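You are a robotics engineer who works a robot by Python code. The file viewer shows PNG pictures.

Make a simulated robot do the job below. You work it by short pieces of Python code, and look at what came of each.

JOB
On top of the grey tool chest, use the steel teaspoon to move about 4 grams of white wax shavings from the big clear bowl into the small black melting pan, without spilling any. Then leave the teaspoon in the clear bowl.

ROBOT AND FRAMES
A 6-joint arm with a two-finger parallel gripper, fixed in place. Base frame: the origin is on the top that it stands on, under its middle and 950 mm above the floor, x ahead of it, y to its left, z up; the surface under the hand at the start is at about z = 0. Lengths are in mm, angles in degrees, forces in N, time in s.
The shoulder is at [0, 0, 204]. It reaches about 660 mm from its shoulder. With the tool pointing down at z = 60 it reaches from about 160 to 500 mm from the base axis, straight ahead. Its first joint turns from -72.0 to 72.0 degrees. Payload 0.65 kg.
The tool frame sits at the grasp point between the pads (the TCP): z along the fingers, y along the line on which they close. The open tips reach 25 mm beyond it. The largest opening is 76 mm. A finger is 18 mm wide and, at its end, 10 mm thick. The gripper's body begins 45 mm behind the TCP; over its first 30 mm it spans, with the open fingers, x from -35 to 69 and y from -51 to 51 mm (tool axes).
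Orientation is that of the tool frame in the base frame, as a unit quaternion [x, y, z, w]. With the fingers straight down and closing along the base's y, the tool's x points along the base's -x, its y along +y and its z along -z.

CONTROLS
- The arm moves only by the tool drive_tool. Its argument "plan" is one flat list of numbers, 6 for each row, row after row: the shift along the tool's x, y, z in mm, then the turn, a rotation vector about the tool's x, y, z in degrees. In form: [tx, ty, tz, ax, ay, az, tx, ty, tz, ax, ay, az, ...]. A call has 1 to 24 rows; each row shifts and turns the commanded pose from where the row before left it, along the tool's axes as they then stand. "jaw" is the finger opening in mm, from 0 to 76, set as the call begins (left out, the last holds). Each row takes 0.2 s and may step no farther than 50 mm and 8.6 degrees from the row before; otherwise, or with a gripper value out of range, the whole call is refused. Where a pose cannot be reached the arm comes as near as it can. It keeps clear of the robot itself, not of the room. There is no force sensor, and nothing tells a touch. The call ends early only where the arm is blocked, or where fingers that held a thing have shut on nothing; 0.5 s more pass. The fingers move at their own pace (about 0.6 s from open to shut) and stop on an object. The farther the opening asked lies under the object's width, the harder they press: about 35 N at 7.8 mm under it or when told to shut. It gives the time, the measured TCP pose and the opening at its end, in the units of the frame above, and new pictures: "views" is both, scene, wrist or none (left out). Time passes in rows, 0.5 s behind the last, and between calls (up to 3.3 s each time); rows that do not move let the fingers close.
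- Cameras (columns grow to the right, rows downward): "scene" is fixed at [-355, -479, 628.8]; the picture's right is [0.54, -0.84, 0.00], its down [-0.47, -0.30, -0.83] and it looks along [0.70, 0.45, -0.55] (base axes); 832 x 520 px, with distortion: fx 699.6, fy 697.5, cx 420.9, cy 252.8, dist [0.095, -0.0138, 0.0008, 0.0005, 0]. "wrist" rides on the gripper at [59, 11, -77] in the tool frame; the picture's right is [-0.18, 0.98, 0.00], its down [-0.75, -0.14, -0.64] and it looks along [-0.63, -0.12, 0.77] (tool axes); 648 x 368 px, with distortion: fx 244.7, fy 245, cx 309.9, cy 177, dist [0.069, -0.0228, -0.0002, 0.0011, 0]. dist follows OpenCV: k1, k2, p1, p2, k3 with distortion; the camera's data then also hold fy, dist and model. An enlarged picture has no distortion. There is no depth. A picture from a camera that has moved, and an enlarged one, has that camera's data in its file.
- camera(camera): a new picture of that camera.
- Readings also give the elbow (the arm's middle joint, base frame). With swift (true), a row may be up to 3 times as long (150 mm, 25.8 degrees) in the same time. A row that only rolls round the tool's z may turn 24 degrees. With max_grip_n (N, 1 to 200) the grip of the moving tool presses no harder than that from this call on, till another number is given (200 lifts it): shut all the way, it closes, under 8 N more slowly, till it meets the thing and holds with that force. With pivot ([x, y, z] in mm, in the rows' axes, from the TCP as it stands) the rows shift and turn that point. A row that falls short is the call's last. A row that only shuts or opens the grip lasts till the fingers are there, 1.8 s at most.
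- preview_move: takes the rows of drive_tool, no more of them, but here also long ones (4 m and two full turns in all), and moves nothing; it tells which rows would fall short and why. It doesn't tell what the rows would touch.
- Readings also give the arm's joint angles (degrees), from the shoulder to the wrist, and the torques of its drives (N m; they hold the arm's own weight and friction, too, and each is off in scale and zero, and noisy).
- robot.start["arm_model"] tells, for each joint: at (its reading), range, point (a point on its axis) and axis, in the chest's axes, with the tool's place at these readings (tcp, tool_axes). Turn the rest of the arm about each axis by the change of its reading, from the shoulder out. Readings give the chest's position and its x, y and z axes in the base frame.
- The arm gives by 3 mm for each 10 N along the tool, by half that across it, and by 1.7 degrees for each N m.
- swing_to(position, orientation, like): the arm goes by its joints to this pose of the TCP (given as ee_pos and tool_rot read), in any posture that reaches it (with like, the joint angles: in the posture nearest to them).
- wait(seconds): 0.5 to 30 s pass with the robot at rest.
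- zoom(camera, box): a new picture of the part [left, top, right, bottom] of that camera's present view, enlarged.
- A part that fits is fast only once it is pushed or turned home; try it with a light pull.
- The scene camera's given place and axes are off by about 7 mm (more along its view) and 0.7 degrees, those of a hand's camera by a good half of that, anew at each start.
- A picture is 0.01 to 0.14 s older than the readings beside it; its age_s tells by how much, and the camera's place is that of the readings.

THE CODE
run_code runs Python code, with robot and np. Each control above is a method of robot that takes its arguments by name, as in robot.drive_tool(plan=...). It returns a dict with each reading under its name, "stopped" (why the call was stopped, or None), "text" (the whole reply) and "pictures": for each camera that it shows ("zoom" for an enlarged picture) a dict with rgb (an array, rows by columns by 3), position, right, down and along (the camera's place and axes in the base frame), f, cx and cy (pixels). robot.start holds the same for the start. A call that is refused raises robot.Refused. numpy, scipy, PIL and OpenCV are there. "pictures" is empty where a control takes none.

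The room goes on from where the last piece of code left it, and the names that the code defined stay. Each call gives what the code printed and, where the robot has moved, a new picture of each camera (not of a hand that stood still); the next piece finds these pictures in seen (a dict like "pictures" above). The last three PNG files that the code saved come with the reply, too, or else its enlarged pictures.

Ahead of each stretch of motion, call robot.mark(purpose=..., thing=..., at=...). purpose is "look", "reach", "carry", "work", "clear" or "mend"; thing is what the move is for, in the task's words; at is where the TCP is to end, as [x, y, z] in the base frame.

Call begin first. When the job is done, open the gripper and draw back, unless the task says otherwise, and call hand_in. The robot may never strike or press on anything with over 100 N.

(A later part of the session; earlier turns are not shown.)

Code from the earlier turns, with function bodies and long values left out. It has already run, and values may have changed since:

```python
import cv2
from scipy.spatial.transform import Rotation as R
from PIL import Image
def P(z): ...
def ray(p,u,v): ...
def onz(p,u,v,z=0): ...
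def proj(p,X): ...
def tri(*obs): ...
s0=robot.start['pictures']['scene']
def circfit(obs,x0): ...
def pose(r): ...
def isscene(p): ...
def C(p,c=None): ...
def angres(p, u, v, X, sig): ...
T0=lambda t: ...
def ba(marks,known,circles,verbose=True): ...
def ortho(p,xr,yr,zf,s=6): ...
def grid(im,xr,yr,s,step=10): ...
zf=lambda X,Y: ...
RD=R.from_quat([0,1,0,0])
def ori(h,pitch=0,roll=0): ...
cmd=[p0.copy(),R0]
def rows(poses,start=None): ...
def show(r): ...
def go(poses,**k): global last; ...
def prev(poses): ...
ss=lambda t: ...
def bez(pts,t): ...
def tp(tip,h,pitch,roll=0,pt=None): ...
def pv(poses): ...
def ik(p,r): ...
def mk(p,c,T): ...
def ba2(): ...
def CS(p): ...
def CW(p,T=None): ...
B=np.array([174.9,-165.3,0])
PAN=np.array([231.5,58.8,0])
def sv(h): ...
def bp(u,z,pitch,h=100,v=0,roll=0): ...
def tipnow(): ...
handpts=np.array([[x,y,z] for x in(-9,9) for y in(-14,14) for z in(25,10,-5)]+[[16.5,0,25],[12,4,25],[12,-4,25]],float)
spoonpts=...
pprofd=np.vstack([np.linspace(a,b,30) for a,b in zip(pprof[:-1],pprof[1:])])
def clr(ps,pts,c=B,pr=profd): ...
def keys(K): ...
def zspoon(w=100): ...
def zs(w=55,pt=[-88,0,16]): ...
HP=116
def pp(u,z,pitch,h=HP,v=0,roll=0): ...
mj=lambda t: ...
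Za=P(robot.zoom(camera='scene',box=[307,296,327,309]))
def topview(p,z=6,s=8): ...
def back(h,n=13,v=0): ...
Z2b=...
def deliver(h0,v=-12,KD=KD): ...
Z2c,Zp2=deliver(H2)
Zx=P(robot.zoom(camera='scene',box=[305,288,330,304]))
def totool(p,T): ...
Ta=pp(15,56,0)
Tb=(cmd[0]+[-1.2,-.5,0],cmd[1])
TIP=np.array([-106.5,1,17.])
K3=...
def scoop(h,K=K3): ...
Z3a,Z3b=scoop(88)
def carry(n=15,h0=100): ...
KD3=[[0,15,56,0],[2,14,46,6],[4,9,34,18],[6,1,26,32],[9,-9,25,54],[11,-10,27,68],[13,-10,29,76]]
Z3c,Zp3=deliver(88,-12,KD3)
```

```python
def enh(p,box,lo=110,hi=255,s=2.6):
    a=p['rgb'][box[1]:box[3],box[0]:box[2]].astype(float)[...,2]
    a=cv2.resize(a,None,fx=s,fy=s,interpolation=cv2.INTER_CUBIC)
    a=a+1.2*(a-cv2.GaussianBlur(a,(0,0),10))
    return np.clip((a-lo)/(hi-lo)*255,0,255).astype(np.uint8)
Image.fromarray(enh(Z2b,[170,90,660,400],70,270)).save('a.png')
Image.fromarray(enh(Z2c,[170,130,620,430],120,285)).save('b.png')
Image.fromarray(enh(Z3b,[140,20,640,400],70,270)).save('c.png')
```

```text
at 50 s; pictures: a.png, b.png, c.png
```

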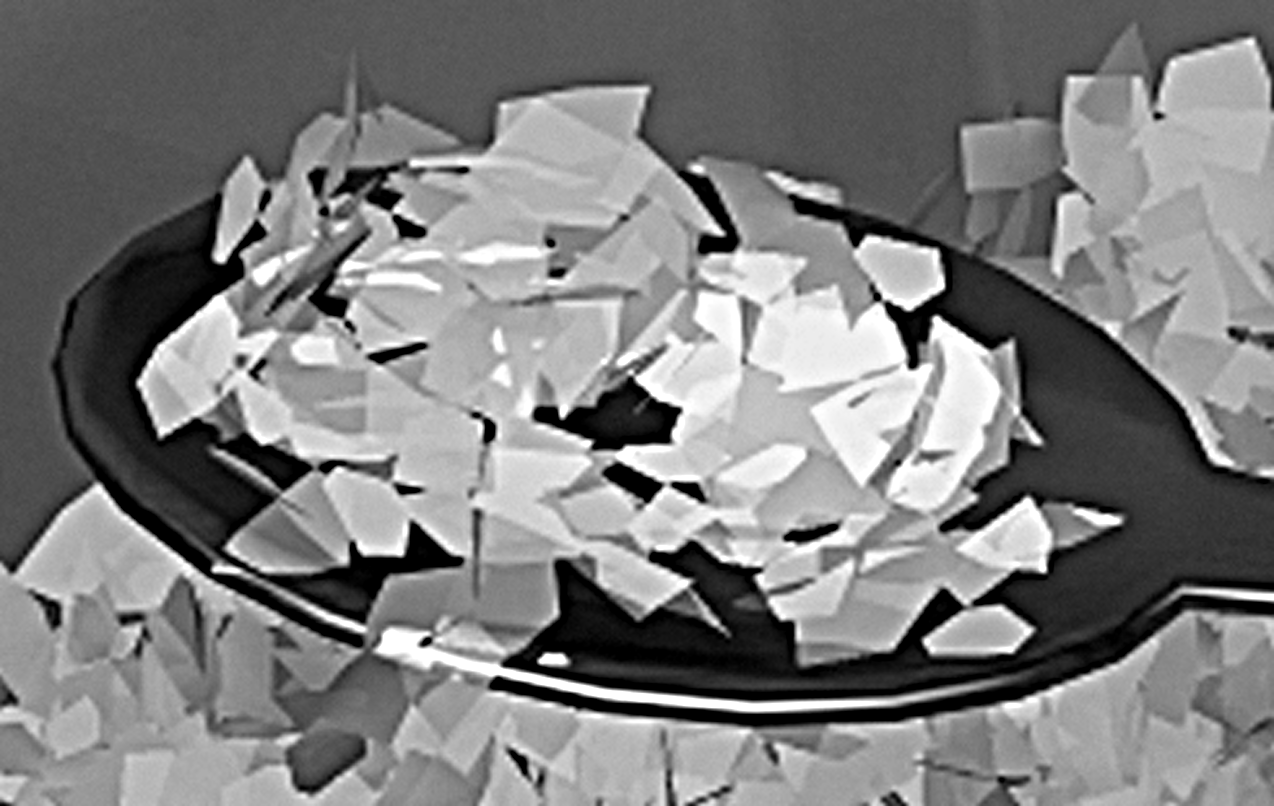

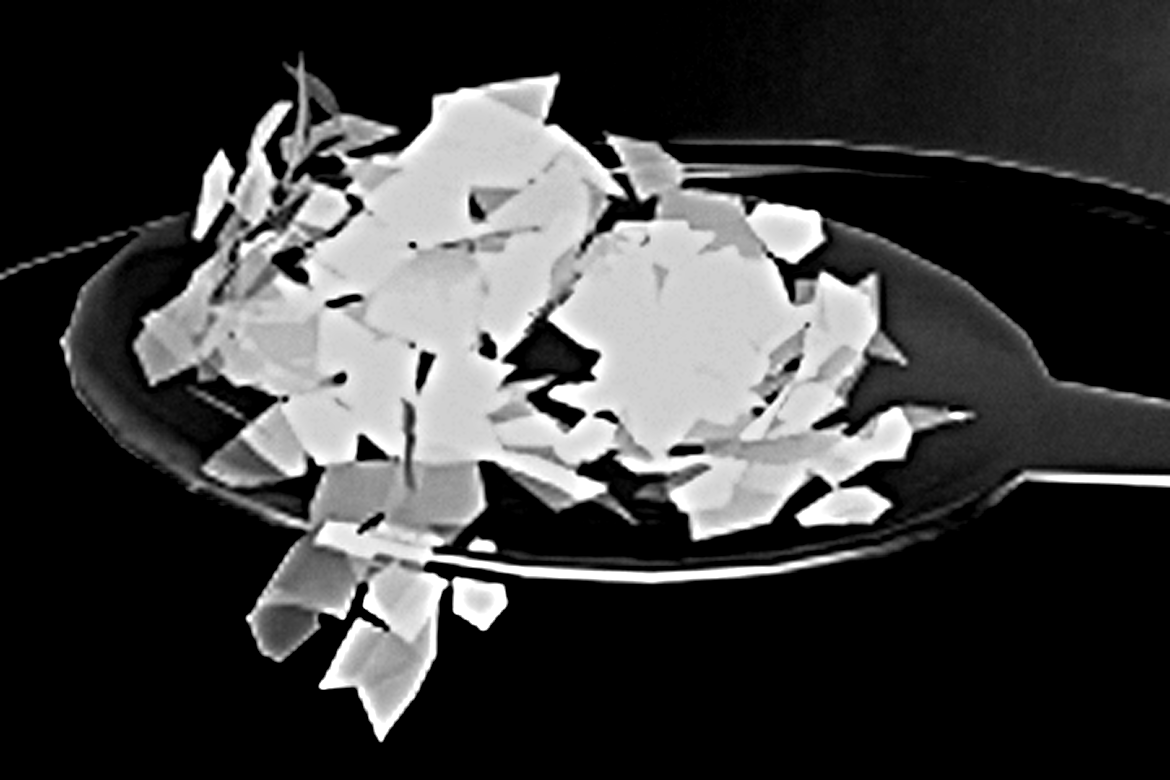

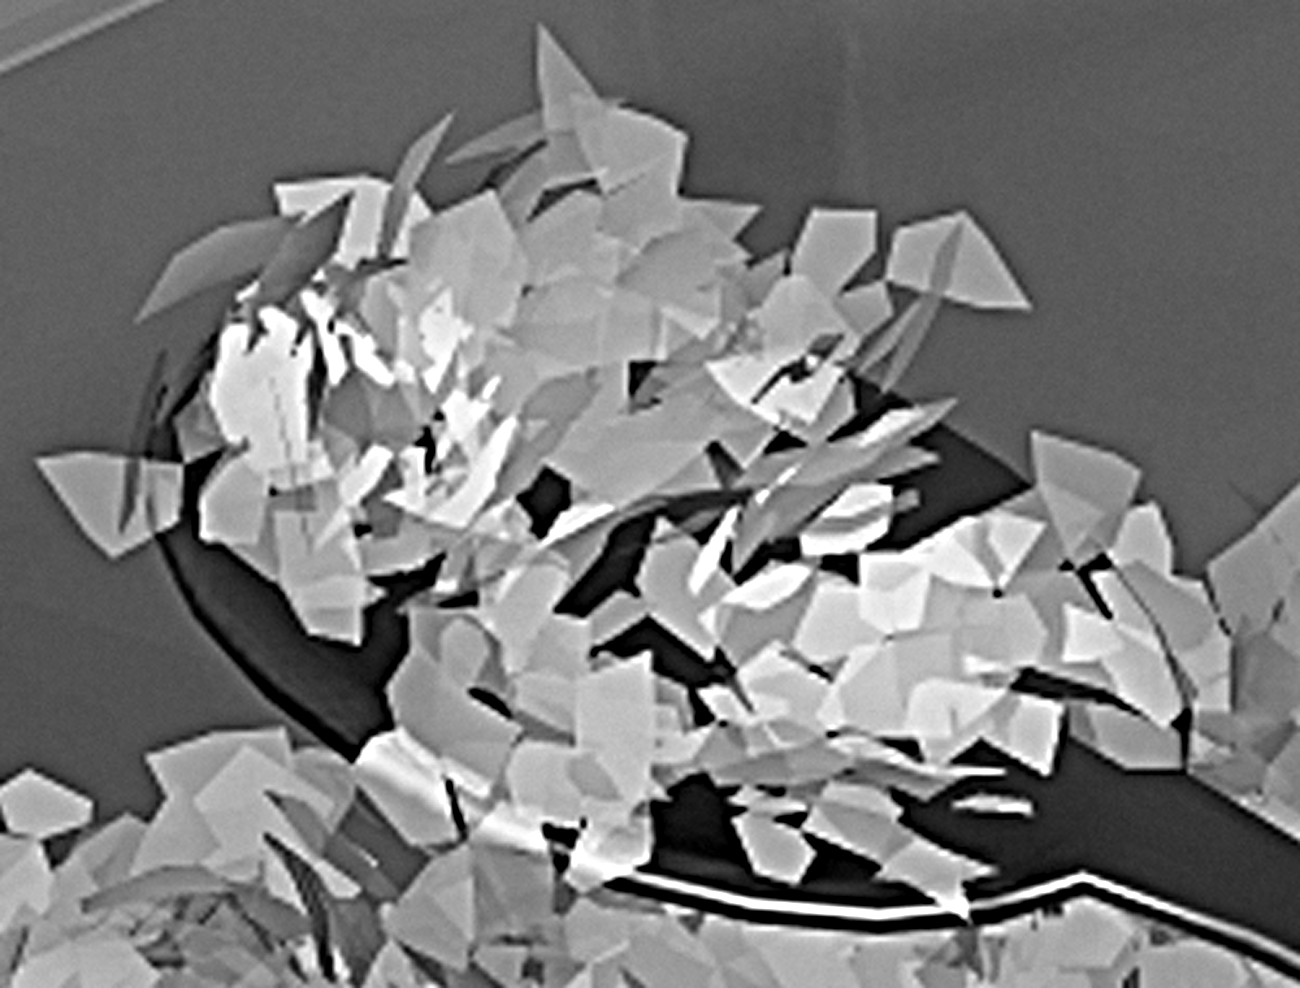

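```python
Zw=P(robot.zoom(camera='scene',box=[395,405,470,445]))
Zw2=P(robot.zoom(camera='wrist',box=[420,90,540,155]))
Image.fromarray(Zw['rgb']).save('a.png');Image.fromarray(Zw2['rgb']).save('b.png')
c1=enh(Z2c,[215,260,415,460],20,285,2.5);c2=enh(Zx,[320,185,520,385],20,285,2.5);c3=enh(Z3a,[160,265,360,465],90,250,2.5)
Image.fromarray(np.hstack([c1,c2,c3])).save('c.png')
```

```text
at 50 s; pictures: a.png, b.png, c.png
```

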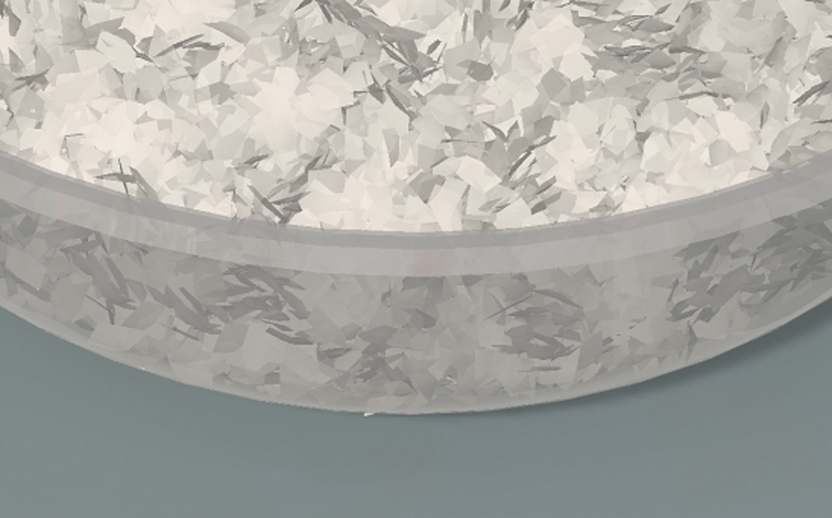

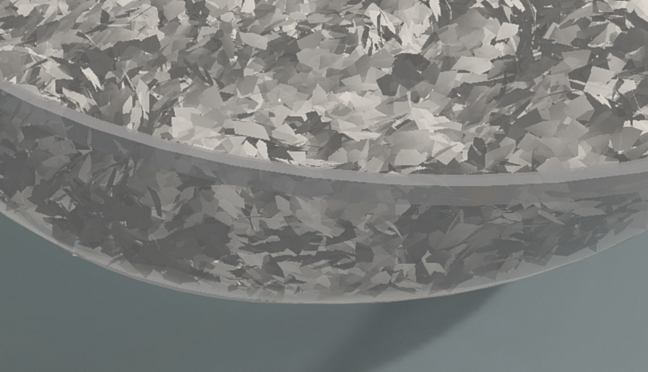

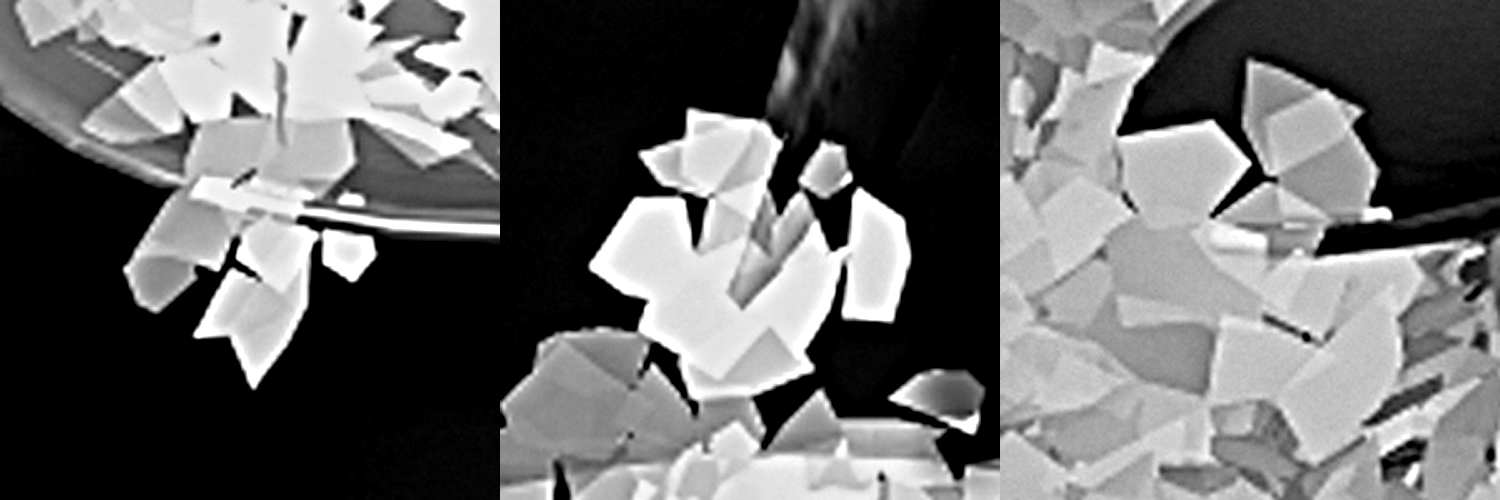

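```python
cmd[0]=cmd[0]+[-.3,-.1,-.6];cmd[1]=R.from_rotvec(.5*(pose(last)[1]*cmd[1].inv()).as_rotvec())*cmd[1]
Z4a,Z4b=scoop(78)
Zt4=P(robot.zoom(camera='scene',box=[270,280,450,392]))
```

```text
30.527736143415552 16.06185546181166 4.912315744425156 10.41052768428064 37.052235298428045
every row is in reach
t 53.2 pos [ 158.1 -244.9  131.2] hpr [77.7 40.1 -0.3] open 6.6 stopped None 
  J [38.1, -2.5, 0.0, 136.8, -37.0, 73.3, -110.4] T [-0.19, -2.61, -0.11, -2.88, -0.4, -0.14, 0.03] err [-0.6  1.5  1.7]
t 58.5 pos [ 164.7 -219.    97.1] hpr [77.8  2.3 -0.2] open 6.6 stopped None 
  J [51.9, 7.4, 0.0, 134.2, -1.6, 88.3, -129.9] T [0.48, -3.7, -0.1, -3.28, -0.04, -0.03, -0.02] err [ 0.  -0.8  0.4]
[[242.5 173.2]
 [553.2 362.7]]
at 59 s; pictures: scene, wrist, 104_zoom.png, 106_zoom.png, 107_zoom.png
```

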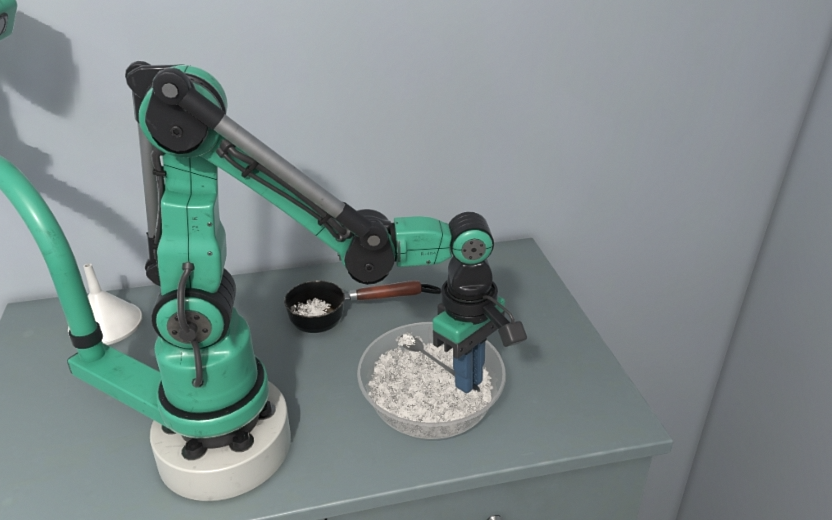

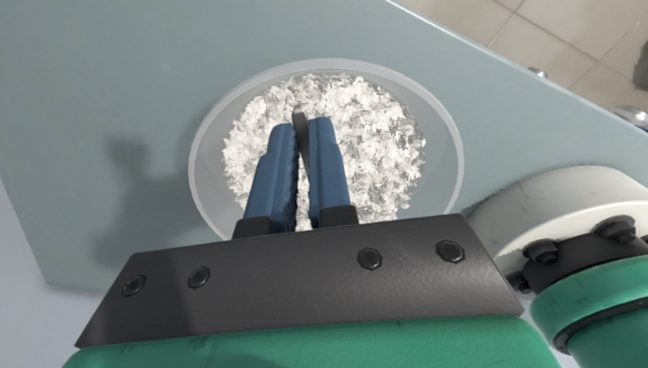

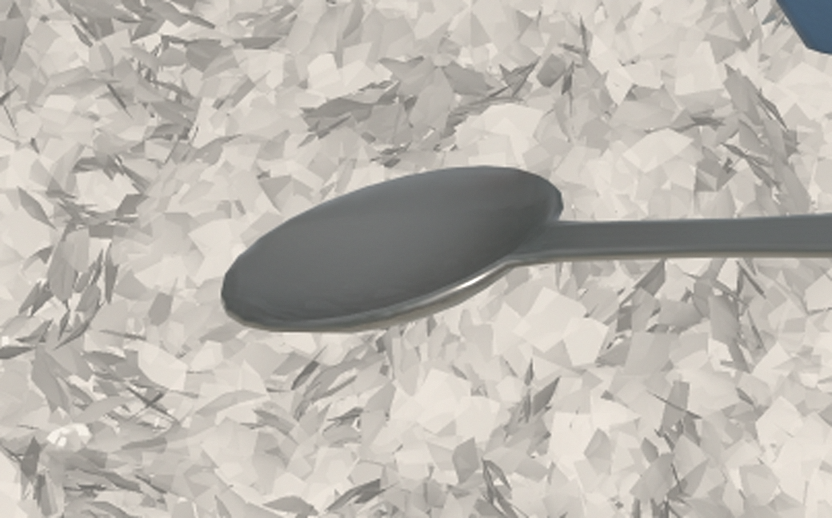

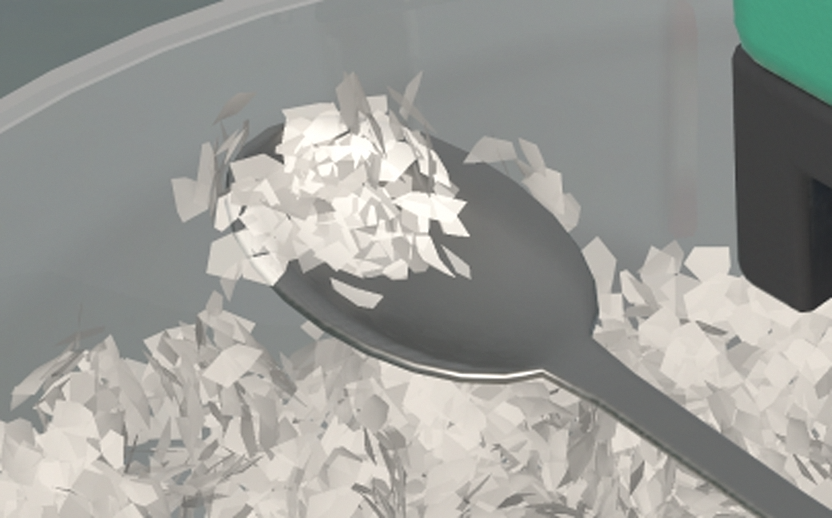

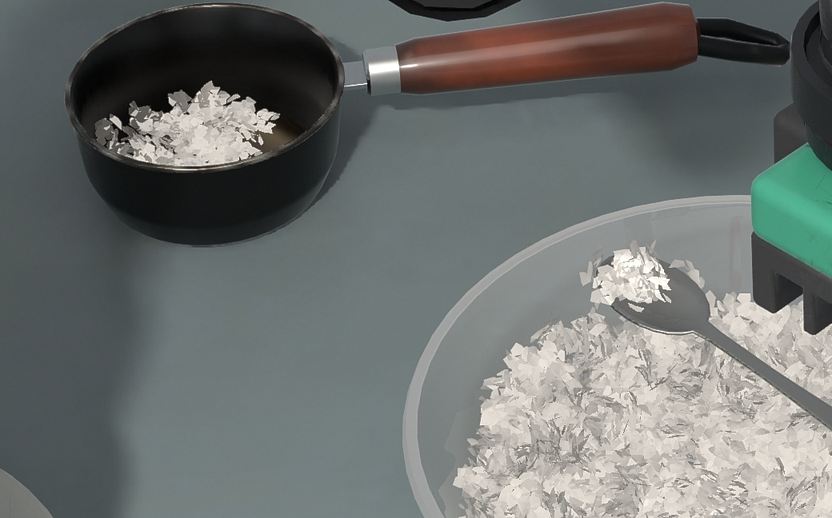

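```python
rng=np.random.default_rng(0)
def area(p,box,thr,dist):
    a=p['rgb'][box[1]:box[3],box[0]:box[2]].min(2)>thr;return a.sum()/(p['f']/dist)**2
print('single clumps mm2',area(Zx,[350,228,490,340],150,975),area(Za,[433,230,545,330],130,1025),area(Za,[335,335,450,435],150,1010))
def flakes(c,k=12):
    n0=R.random(random_state=rng);out=[]
    for i in range(k):
        o=rng.normal(size=3);o*=4.9*rng.random()**(1/3)/np.linalg.norm(o)
        rr=n0*R.from_rotvec(rng.normal(size=3)*.4);m=rng.integers(5,7)
        an=(np.arange(m)+rng.uniform(-.3,.3,m))*2*np.pi/m+rng.random()*6;ra=rng.uniform(1.6,2.7)*rng.uniform(.75,1.15,m)
        out.append((c+o+rr.apply(np.stack([ra*np.cos(an),ra*np.sin(an),.06*(ra*np.cos(an))**2],1)),rr.apply([0,0,1])))
    return out
def render(cs,el=38,s=12.5,size=(420,320)):
    im=np.full(size[::-1],95.,np.float32);m=np.zeros(size[::-1],np.uint8)
    e=np.radians(el);V=np.array([[1,0,0],[0,-np.sin(e),-np.cos(e)],[0,np.cos(e),-np.sin(e)]])
    fl=[f for c in cs for f in flakes(c)];fl=[f for f in fl if f[0][:,2].mean()>0]
    for poly,n in sorted(fl,key=lambda f:-(f[0].mean(0)@V[2])):
        q=((poly@V.T)[:,:2]*s+[size[0]/2,size[1]/2+30]).astype(np.int32)
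        t=np.zeros_like(m);cv2.fillPoly(t,[q],1);m|=t
        im[t>0]=im[t>0]*.25+.75*(140+110*abs(n@[.1,-.5,.86]))
    return im.astype(np.uint8),m.sum()/s/s
print(np.percentile([render([np.array([0,0,9.])])[1] for _ in range(60)],[10,50,90]))
def clump(N,d,asp=1.):
    g=np.array([[(i+.5*(j%2))*d,j*d*.866,d/2] for i in range(-8,9) for j in range(-8,9)])+[d*.3,d*.2,0]
    return g[np.argsort(np.hypot(g[:,0]/asp,g[:,1]))[:N]]
rowsim=[]
for d,Ns in((4,(6,9,12)),(5,(4,6,8)),(6,(3,4,6))):
    r_=[]
    for N in Ns:
        im,a=render(clump(N,d));cv2.putText(im,f'd{d} N{N} A{a:.0f}',(5,20),0,.6,255);r_.append(im)
    rowsim.append(np.hstack(r_))
Image.fromarray(np.vstack(rowsim)).save('a.png')
Image.fromarray(np.hstack([Z4b['rgb'][20:340,160:580,1],Z2b['rgb'][70:390,200:620,1],Z3b['rgb'][40:360,180:600,1]])).save('b.png')
Image.fromarray(enh(Z4b,[150,50,620,380],70,275)).save('c.png')
print(area(Z4b,[280,90,475,285],150,850),area(Z2b,[215,120,600,325],150,850))
```

```text
single clumps mm2 71.21998038177126 49.697111100257395 41.94748462011798
[32.8 48.3 65.4]
169.732317904789 334.9593273445411
at 59 s; pictures: a.png, b.png, c.png
```

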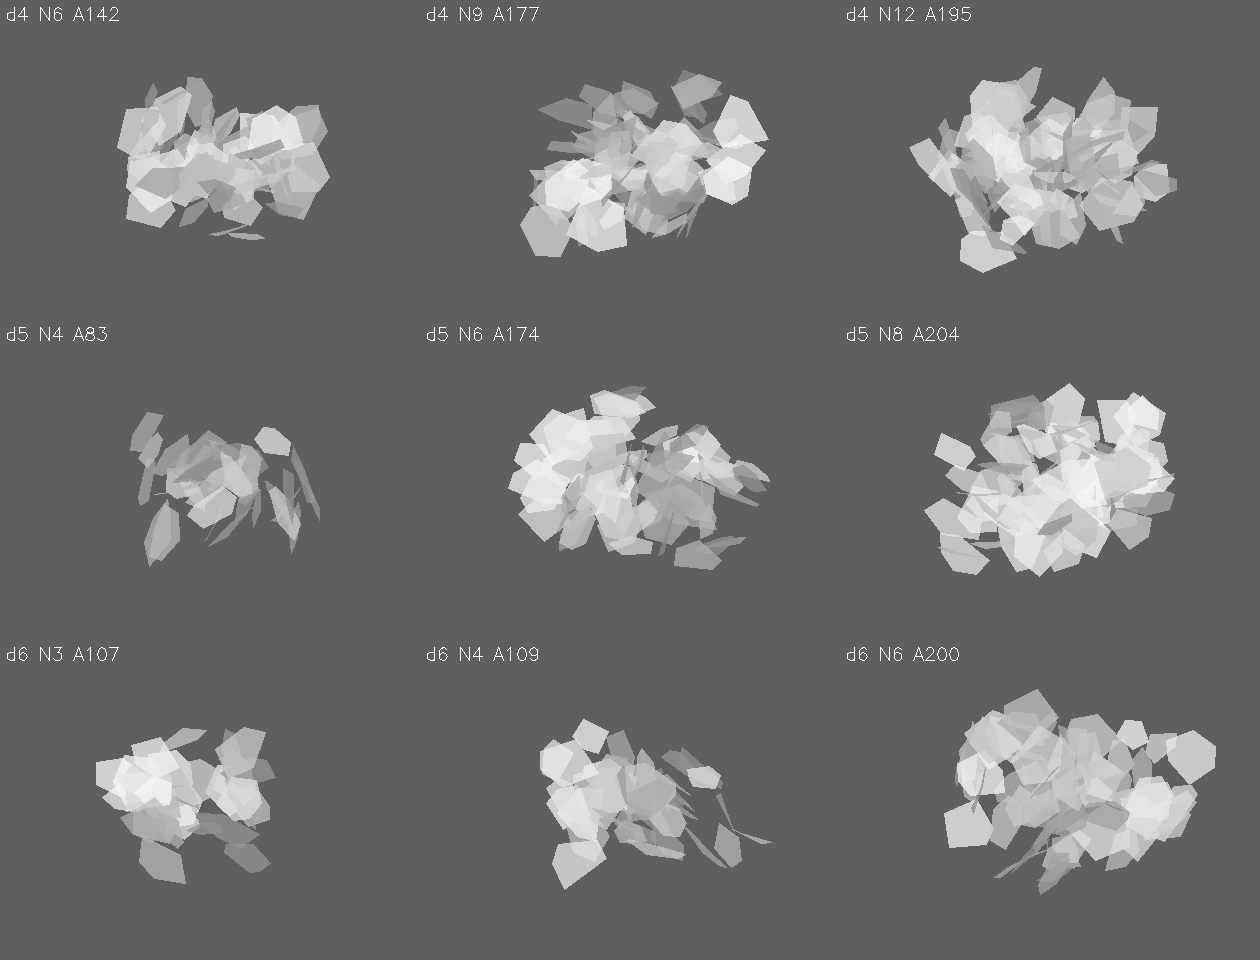

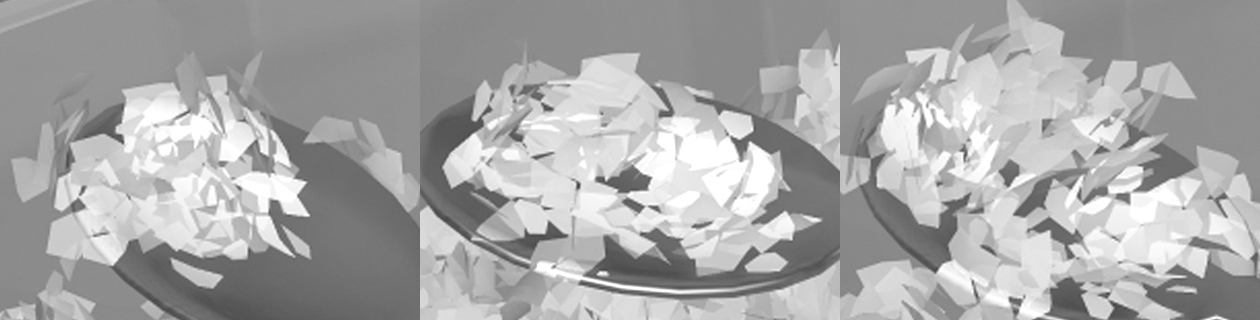

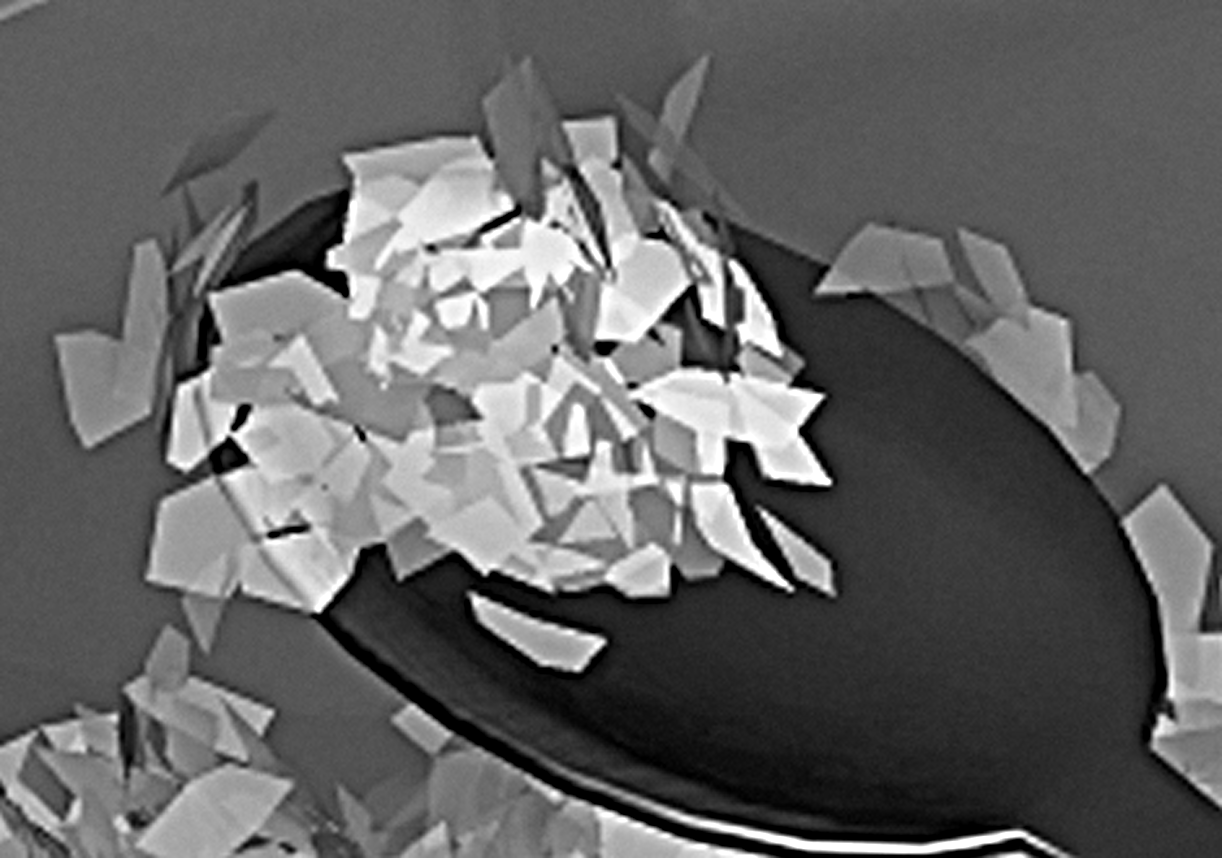

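```python
KD4=[[0,15,56,0],[2,14,46,6],[4,9,35,18],[6,2,28,32],[9,-7,27,54],[11,-8,28,67],[13,-8,30,75]]
Z4c,Zp4=deliver(78,-10,KD4)
Image.fromarray(Z4c['rgb']).save('a.png');Image.fromarray(Zp4['rgb']).save('b.png');topview(Zp4)
Wq4=P(robot.zoom(camera='wrist',box=[380,0,620,145]));Image.fromarray(Wq4['rgb']).save('c.png')
Zb4=P(robot.zoom(camera='scene',box=[340,305,525,450]))
```

```text
8.43945022551814 10.949055762891868 9.55309776201468
every row is in reach
t 62.2 pos [274.7 -22.4  73.3] hpr [115.7   0.3  -0. ] open 6.6 stopped None 
  J [4.6, 14.8, 0.0, 142.1, -0.2, 89.7, -120.3] T [-0.06, -4.24, -0.13, -2.72, 0.01, -0.04, 0.05] err [2.2 0.6 0.3]
t 65.3 pos [249.2  44.7 136.9] hpr [116.3  75.1   0.4] open 6.6 stopped None 
  J [-46.8, 32.5, 0.0, 164.6, -74.1, 110.1, -84.5] T [0.43, -4.36, -0.09, -1.18, -0.6, -0.01, 0.02] err [-0.6 -1.7 -0.4]
white 1273.703125 closed 1426.640625 eroded 1079.28125
at 65 s; pictures: scene, wrist, a.png, b.png, c.png
```

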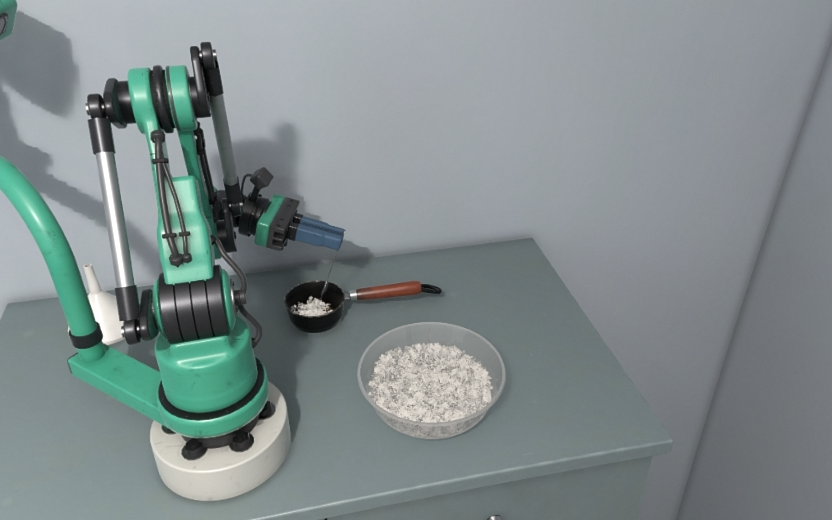

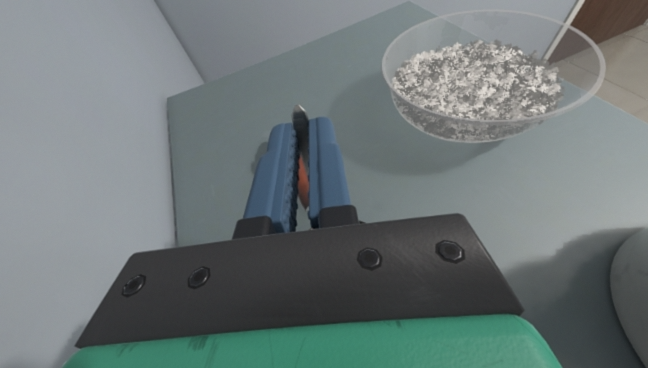

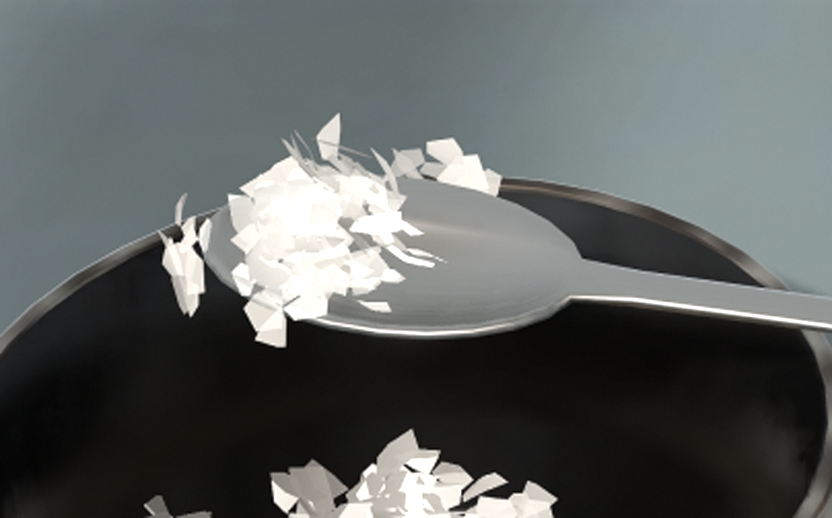

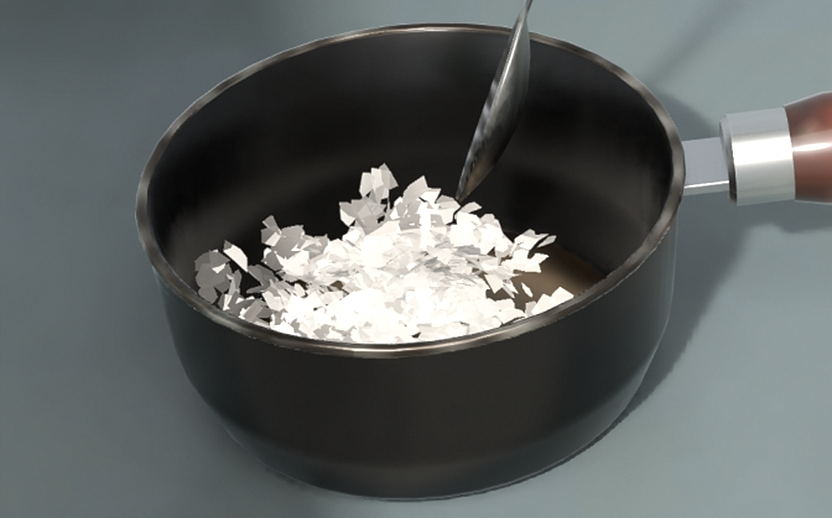

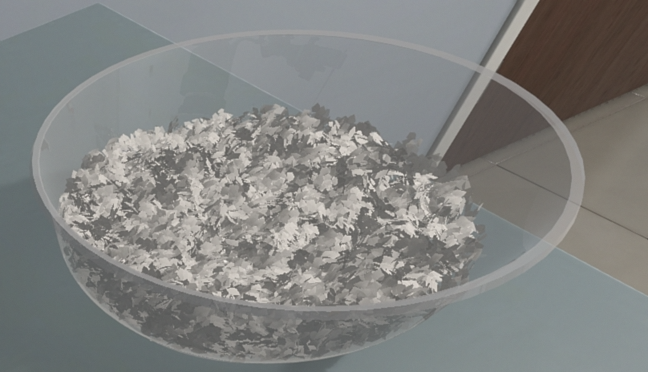

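```python
cmd[0]=cmd[0]+[-.3,-.8,-.2]
K5=[[0,-12,48,40],[2,-3,31,40],[5,13,18,36],[8,30,15,29],[11,45,16,20],[13,52,20,15],[15,55,28,10],[17,56,36,6],[19,56,45,3],[21,55,56,2],[24,52,76,2]]
Z5a,Z5b=scoop(106,K5)
Zt5=P(robot.zoom(camera='scene',box=[270,280,450,392]))
```

```text
30.52773614341557 18.88344871490447 4.428635543527907 9.511889073959775 36.84168042131495
every row is in reach
t 68.4 pos [ 199.2 -244.1  129.2] hpr [105.9  40.3  -0.2] open 6.5 stopped None 
  J [39.7, -4.6, 0.0, 137.4, -25.4, 57.6, -138.1] T [-0.02, -3.37, -0.09, -3.47, -0.21, -0.31, 0.01] err [ 0.6  0.4 -0.3]
t 73.7 pos [ 189.9 -216.3   96. ] hpr [105.9   2.3  -0. ] open 6.5 stopped None 
  J [48.2, 10.8, 0.0, 133.4, -1.0, 88.0, -154.1] T [0.09, -4.25, -0.19, -3.33, -0.02, -0.07, 0.03] err [-0.8  0.5 -0.7]
[[187.  238.4]
 [603.3 310.3]]
at 74 s; pictures: scene, wrist, 119_zoom.png, 121_zoom.png, 122_zoom.png
```

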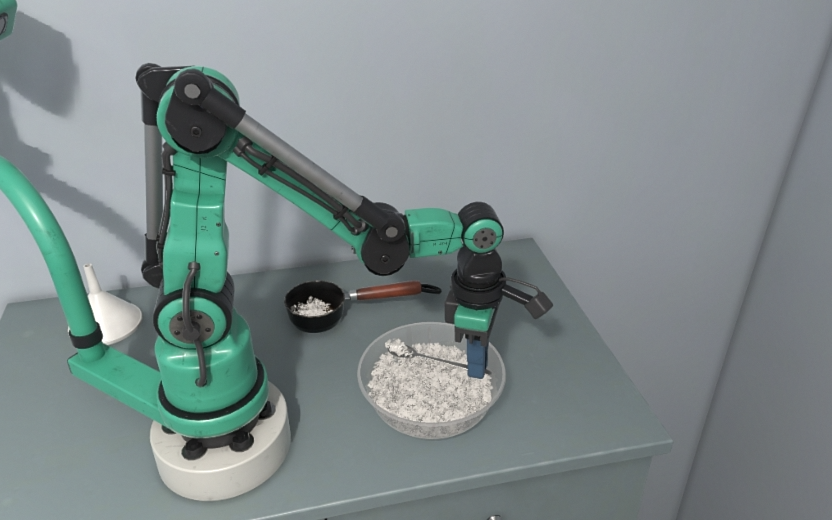

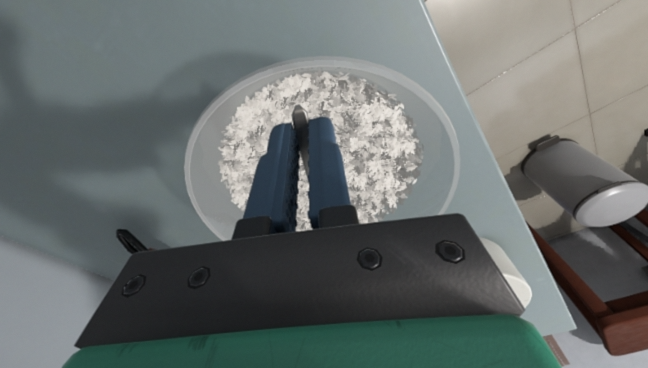

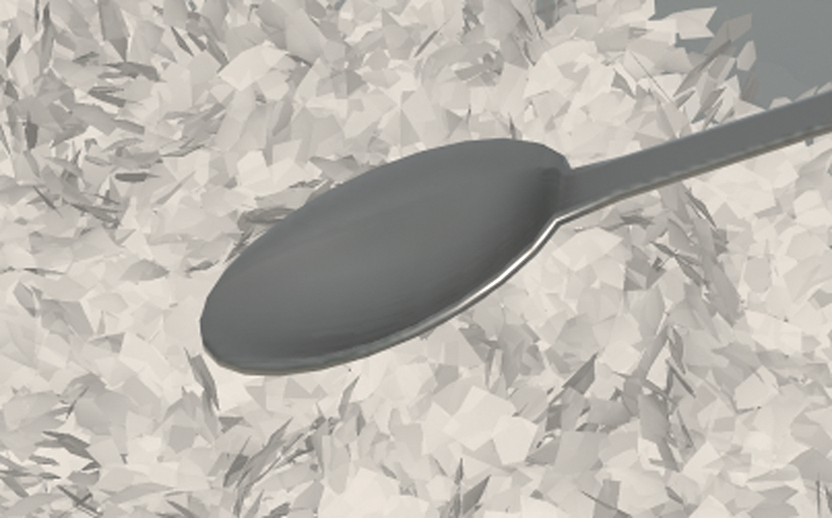

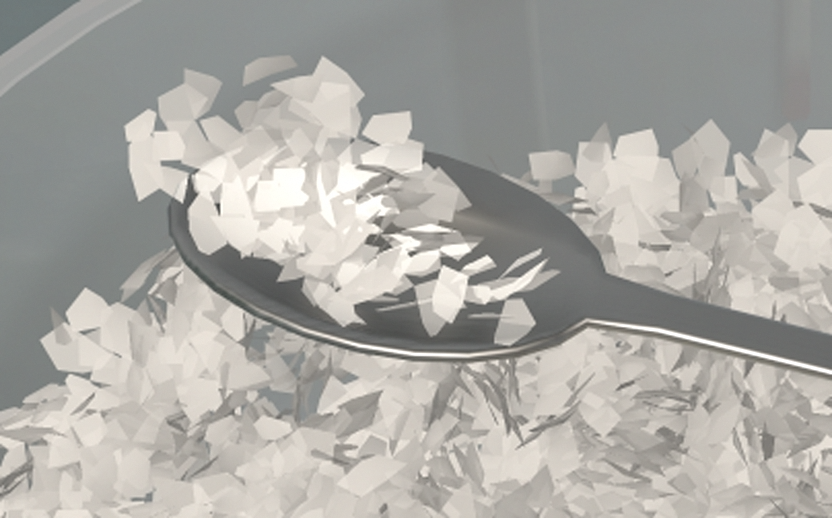

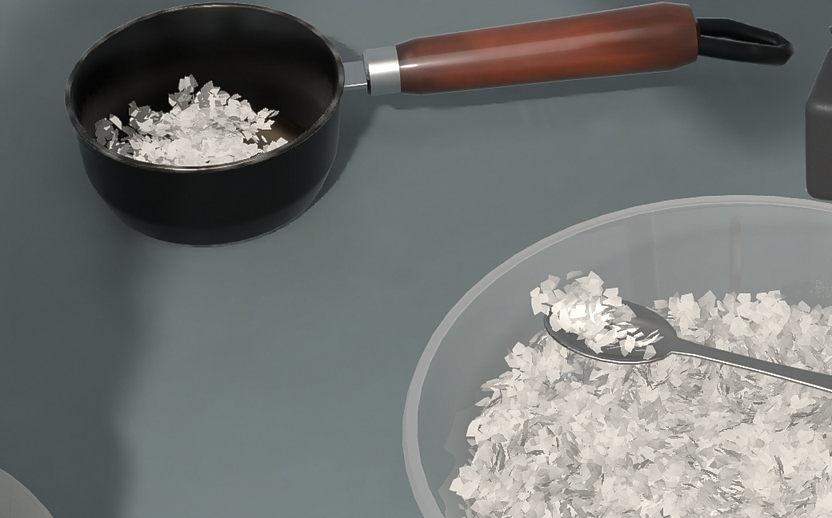

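```python
Z5c,Zp5=deliver(106,-10,KD4)
Image.fromarray(Z5c['rgb']).save('a.png');Image.fromarray(Zp5['rgb']).save('b.png');Image.fromarray(topview(Zp5)).save('c.png')
```

```text
10.87766520562896 10.953031496580703 9.55309776201468
every row is in reach
t 77.3 pos [271.5 -22.5  73.8] hpr [116.1   0.    0. ] open 6.6 stopped None 
  J [4.8, 14.5, 0.0, 142.2, -0.2, 90.1, -120.8] T [-0.34, -4.14, -0.1, -2.59, -0.07, -0.02, 0.0] err [-1.   0.5  0.8]
t 80.4 pos [247.9  47.3 136.8] hpr [115.7  75.3  -0.5] open 6.6 stopped None 
  J [-47.0, 32.9, 0.0, 164.9, -74.3, 110.2, -84.4] T [-0.15, -4.27, -0.2, -1.39, -0.6, 0.12, -0.02] err [-1.9  0.9 -0.5]
white 1358.859375 closed 1507.0 eroded 1163.546875
at 80 s; pictures: scene, wrist, a.png, b.png, c.png
```

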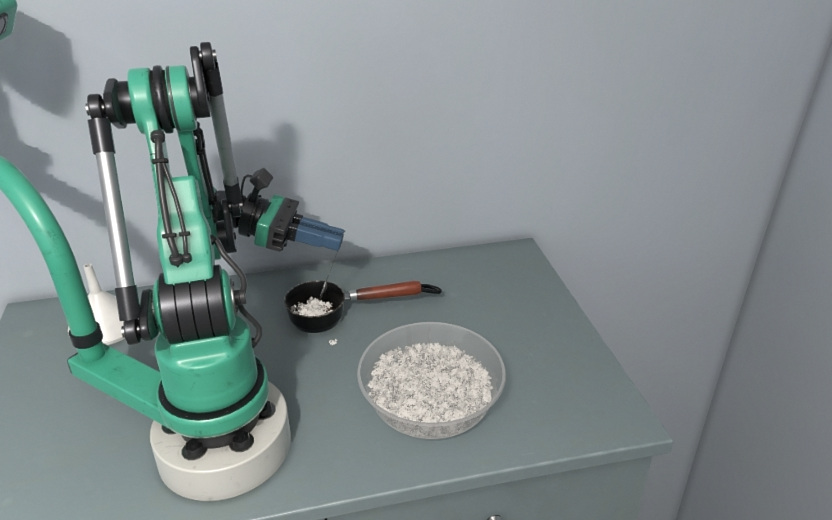

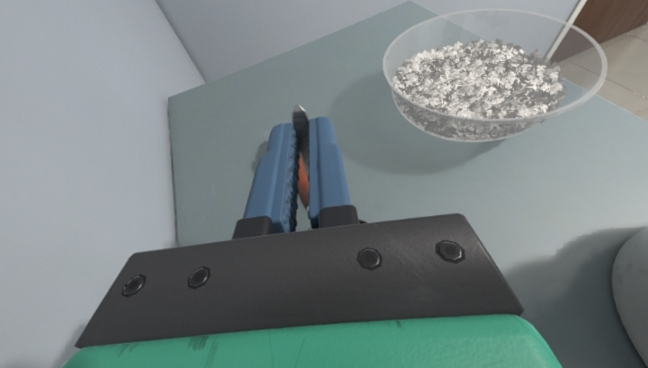

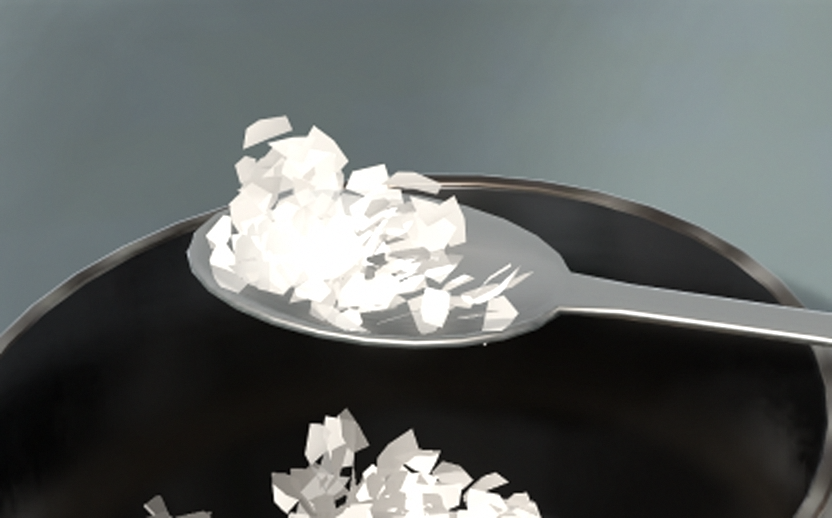

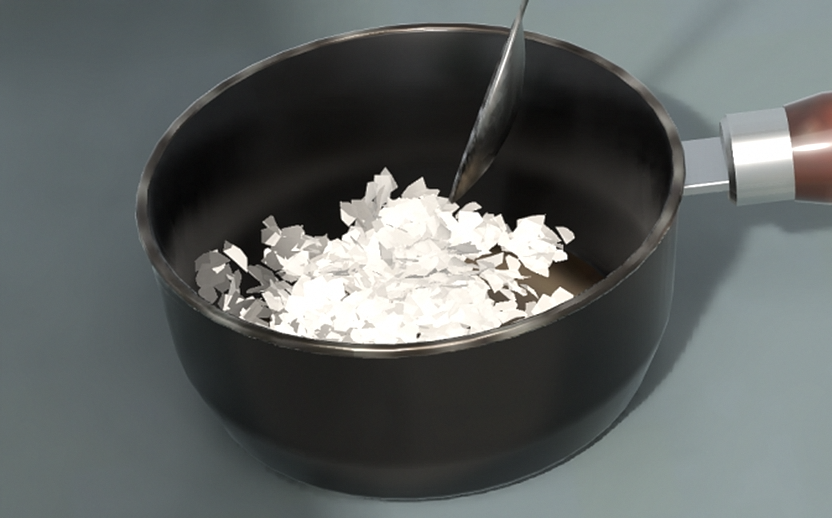

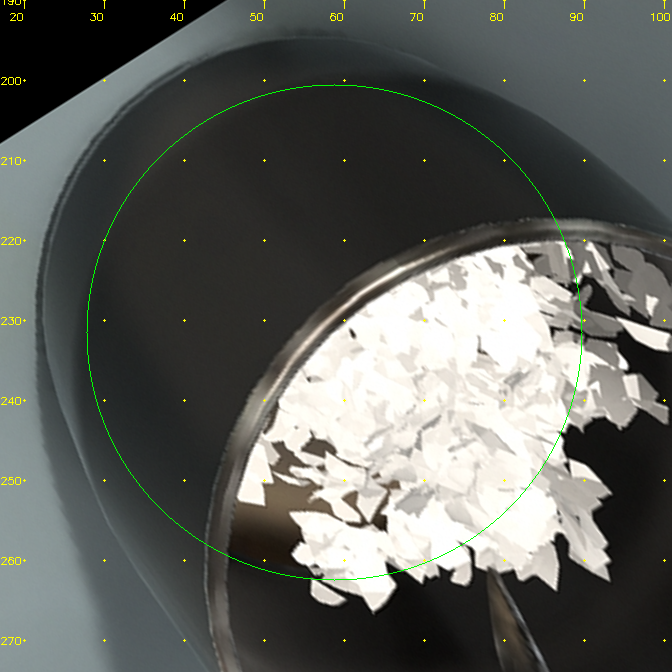

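```python
Zs=P(robot.zoom(camera='scene',box=[306,325,360,359]))
Zs2=P(robot.zoom(camera='scene',box=[250,250,550,450]))
print(onz(CS(s0),333,342,2.5))
```

```text
[202.2   6.5   2.5]
at 80 s; pictures: 130_zoom.png, 131_zoom.png
```

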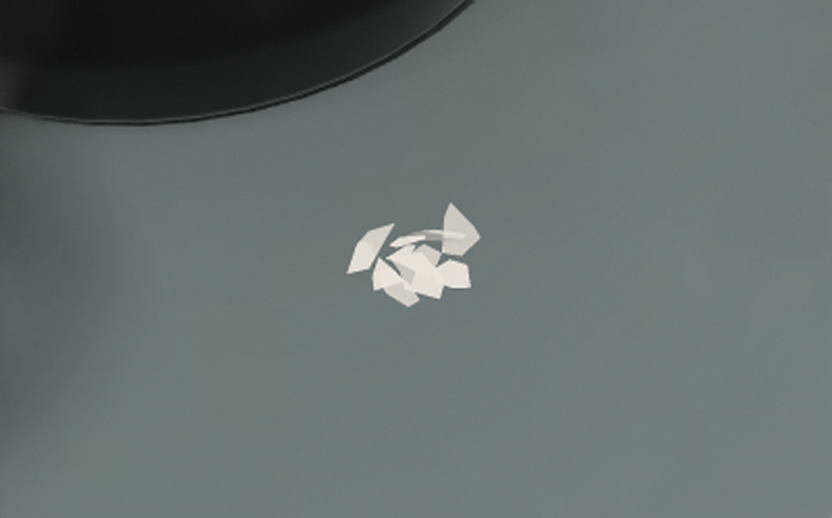

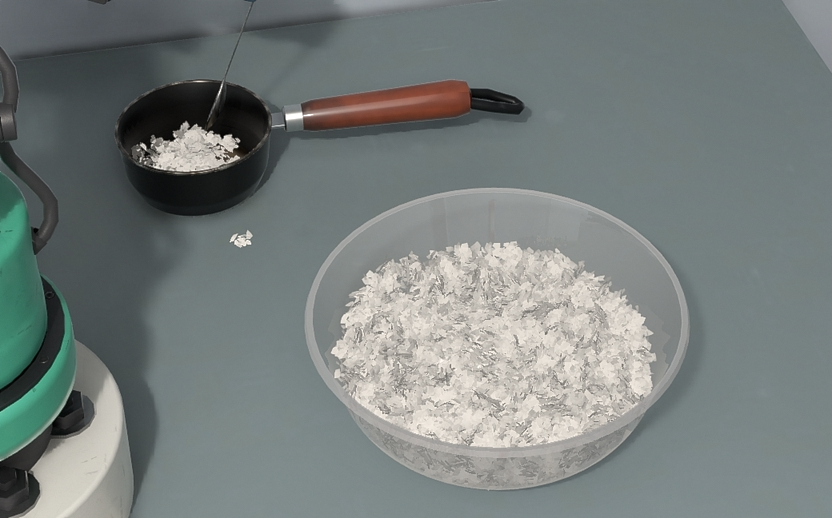

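```python
cmd[0]=cmd[0]+[-.9,.4,-.2]
HL=110
t0=tipnow();t1=B+55*sv(HL)+[0,0,31];h0,pi0,_=(cmd[1]*RD.inv()).as_euler('ZYX',degrees=True)
n=19;lay=[]
for t in np.arange(1,n+1)/n:
    k=ss(t);lay.append(tp(bez([t0,t0+[0,-5,90],t1+[5,30,100],t1+[0,0,60],t1],k),h0+(HL-h0)*k,pi0+(8-pi0)*ss(min(1,t*1.15))))
print([(round(clr(p,handpts)),round(clr(p,spoonpts)),round(clr(p,spoonpts,PAN,pprofd))) for p in lay],ik(*lay[-1]))
txt=pv(lay);print(txt)
assert 'every' in txt and min(clr(p,handpts) for p in lay)>4 and min(clr(p,spoonpts) for p in lay)>10
robot.mark(purpose='carry',thing='steel teaspoon into the big clear bowl',at=lay[-1][0].tolist())
go(lay)
Zl=P(robot.zoom(camera='scene',box=[360,335,510,429]))
Wl=P(robot.zoom(camera='wrist',box=[180,50,460,230]))
```

```text
[(129, 134, 19), (130, 133, 23), (129, 128, 28), (127, 122, 36), (123, 112, 43), (117, 99, 52), (110, 85, 64), (105, 70, 79), (98, 56, 94), (90, 44, 109), (81, 35, 122), (70, 29, 132), (51, 24, 138), (33, 23, 142), (19, 21, 144), (13, 18, 145), (9, 16, 145), (6, 14, 145), (6, 13, 145)] [  45.5   16.2  147.3   -3.3   82.7 -155.3]
every row is in reach
t 84.5 pos [ 193.6 -212.1   62.5] hpr [109.8   8.3  -0.2] open 6.6 stopped None 
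  J [45.6, 16.4, 0.0, 147.7, -3.3, 82.3, -155.2] T [-0.39, -4.73, -0.16, -2.77, -0.12, -0.03, 0.04] err [ 1.3 -1.9 -0.2]
at 85 s; pictures: scene, wrist, 134_zoom.png, 135_zoom.png
```

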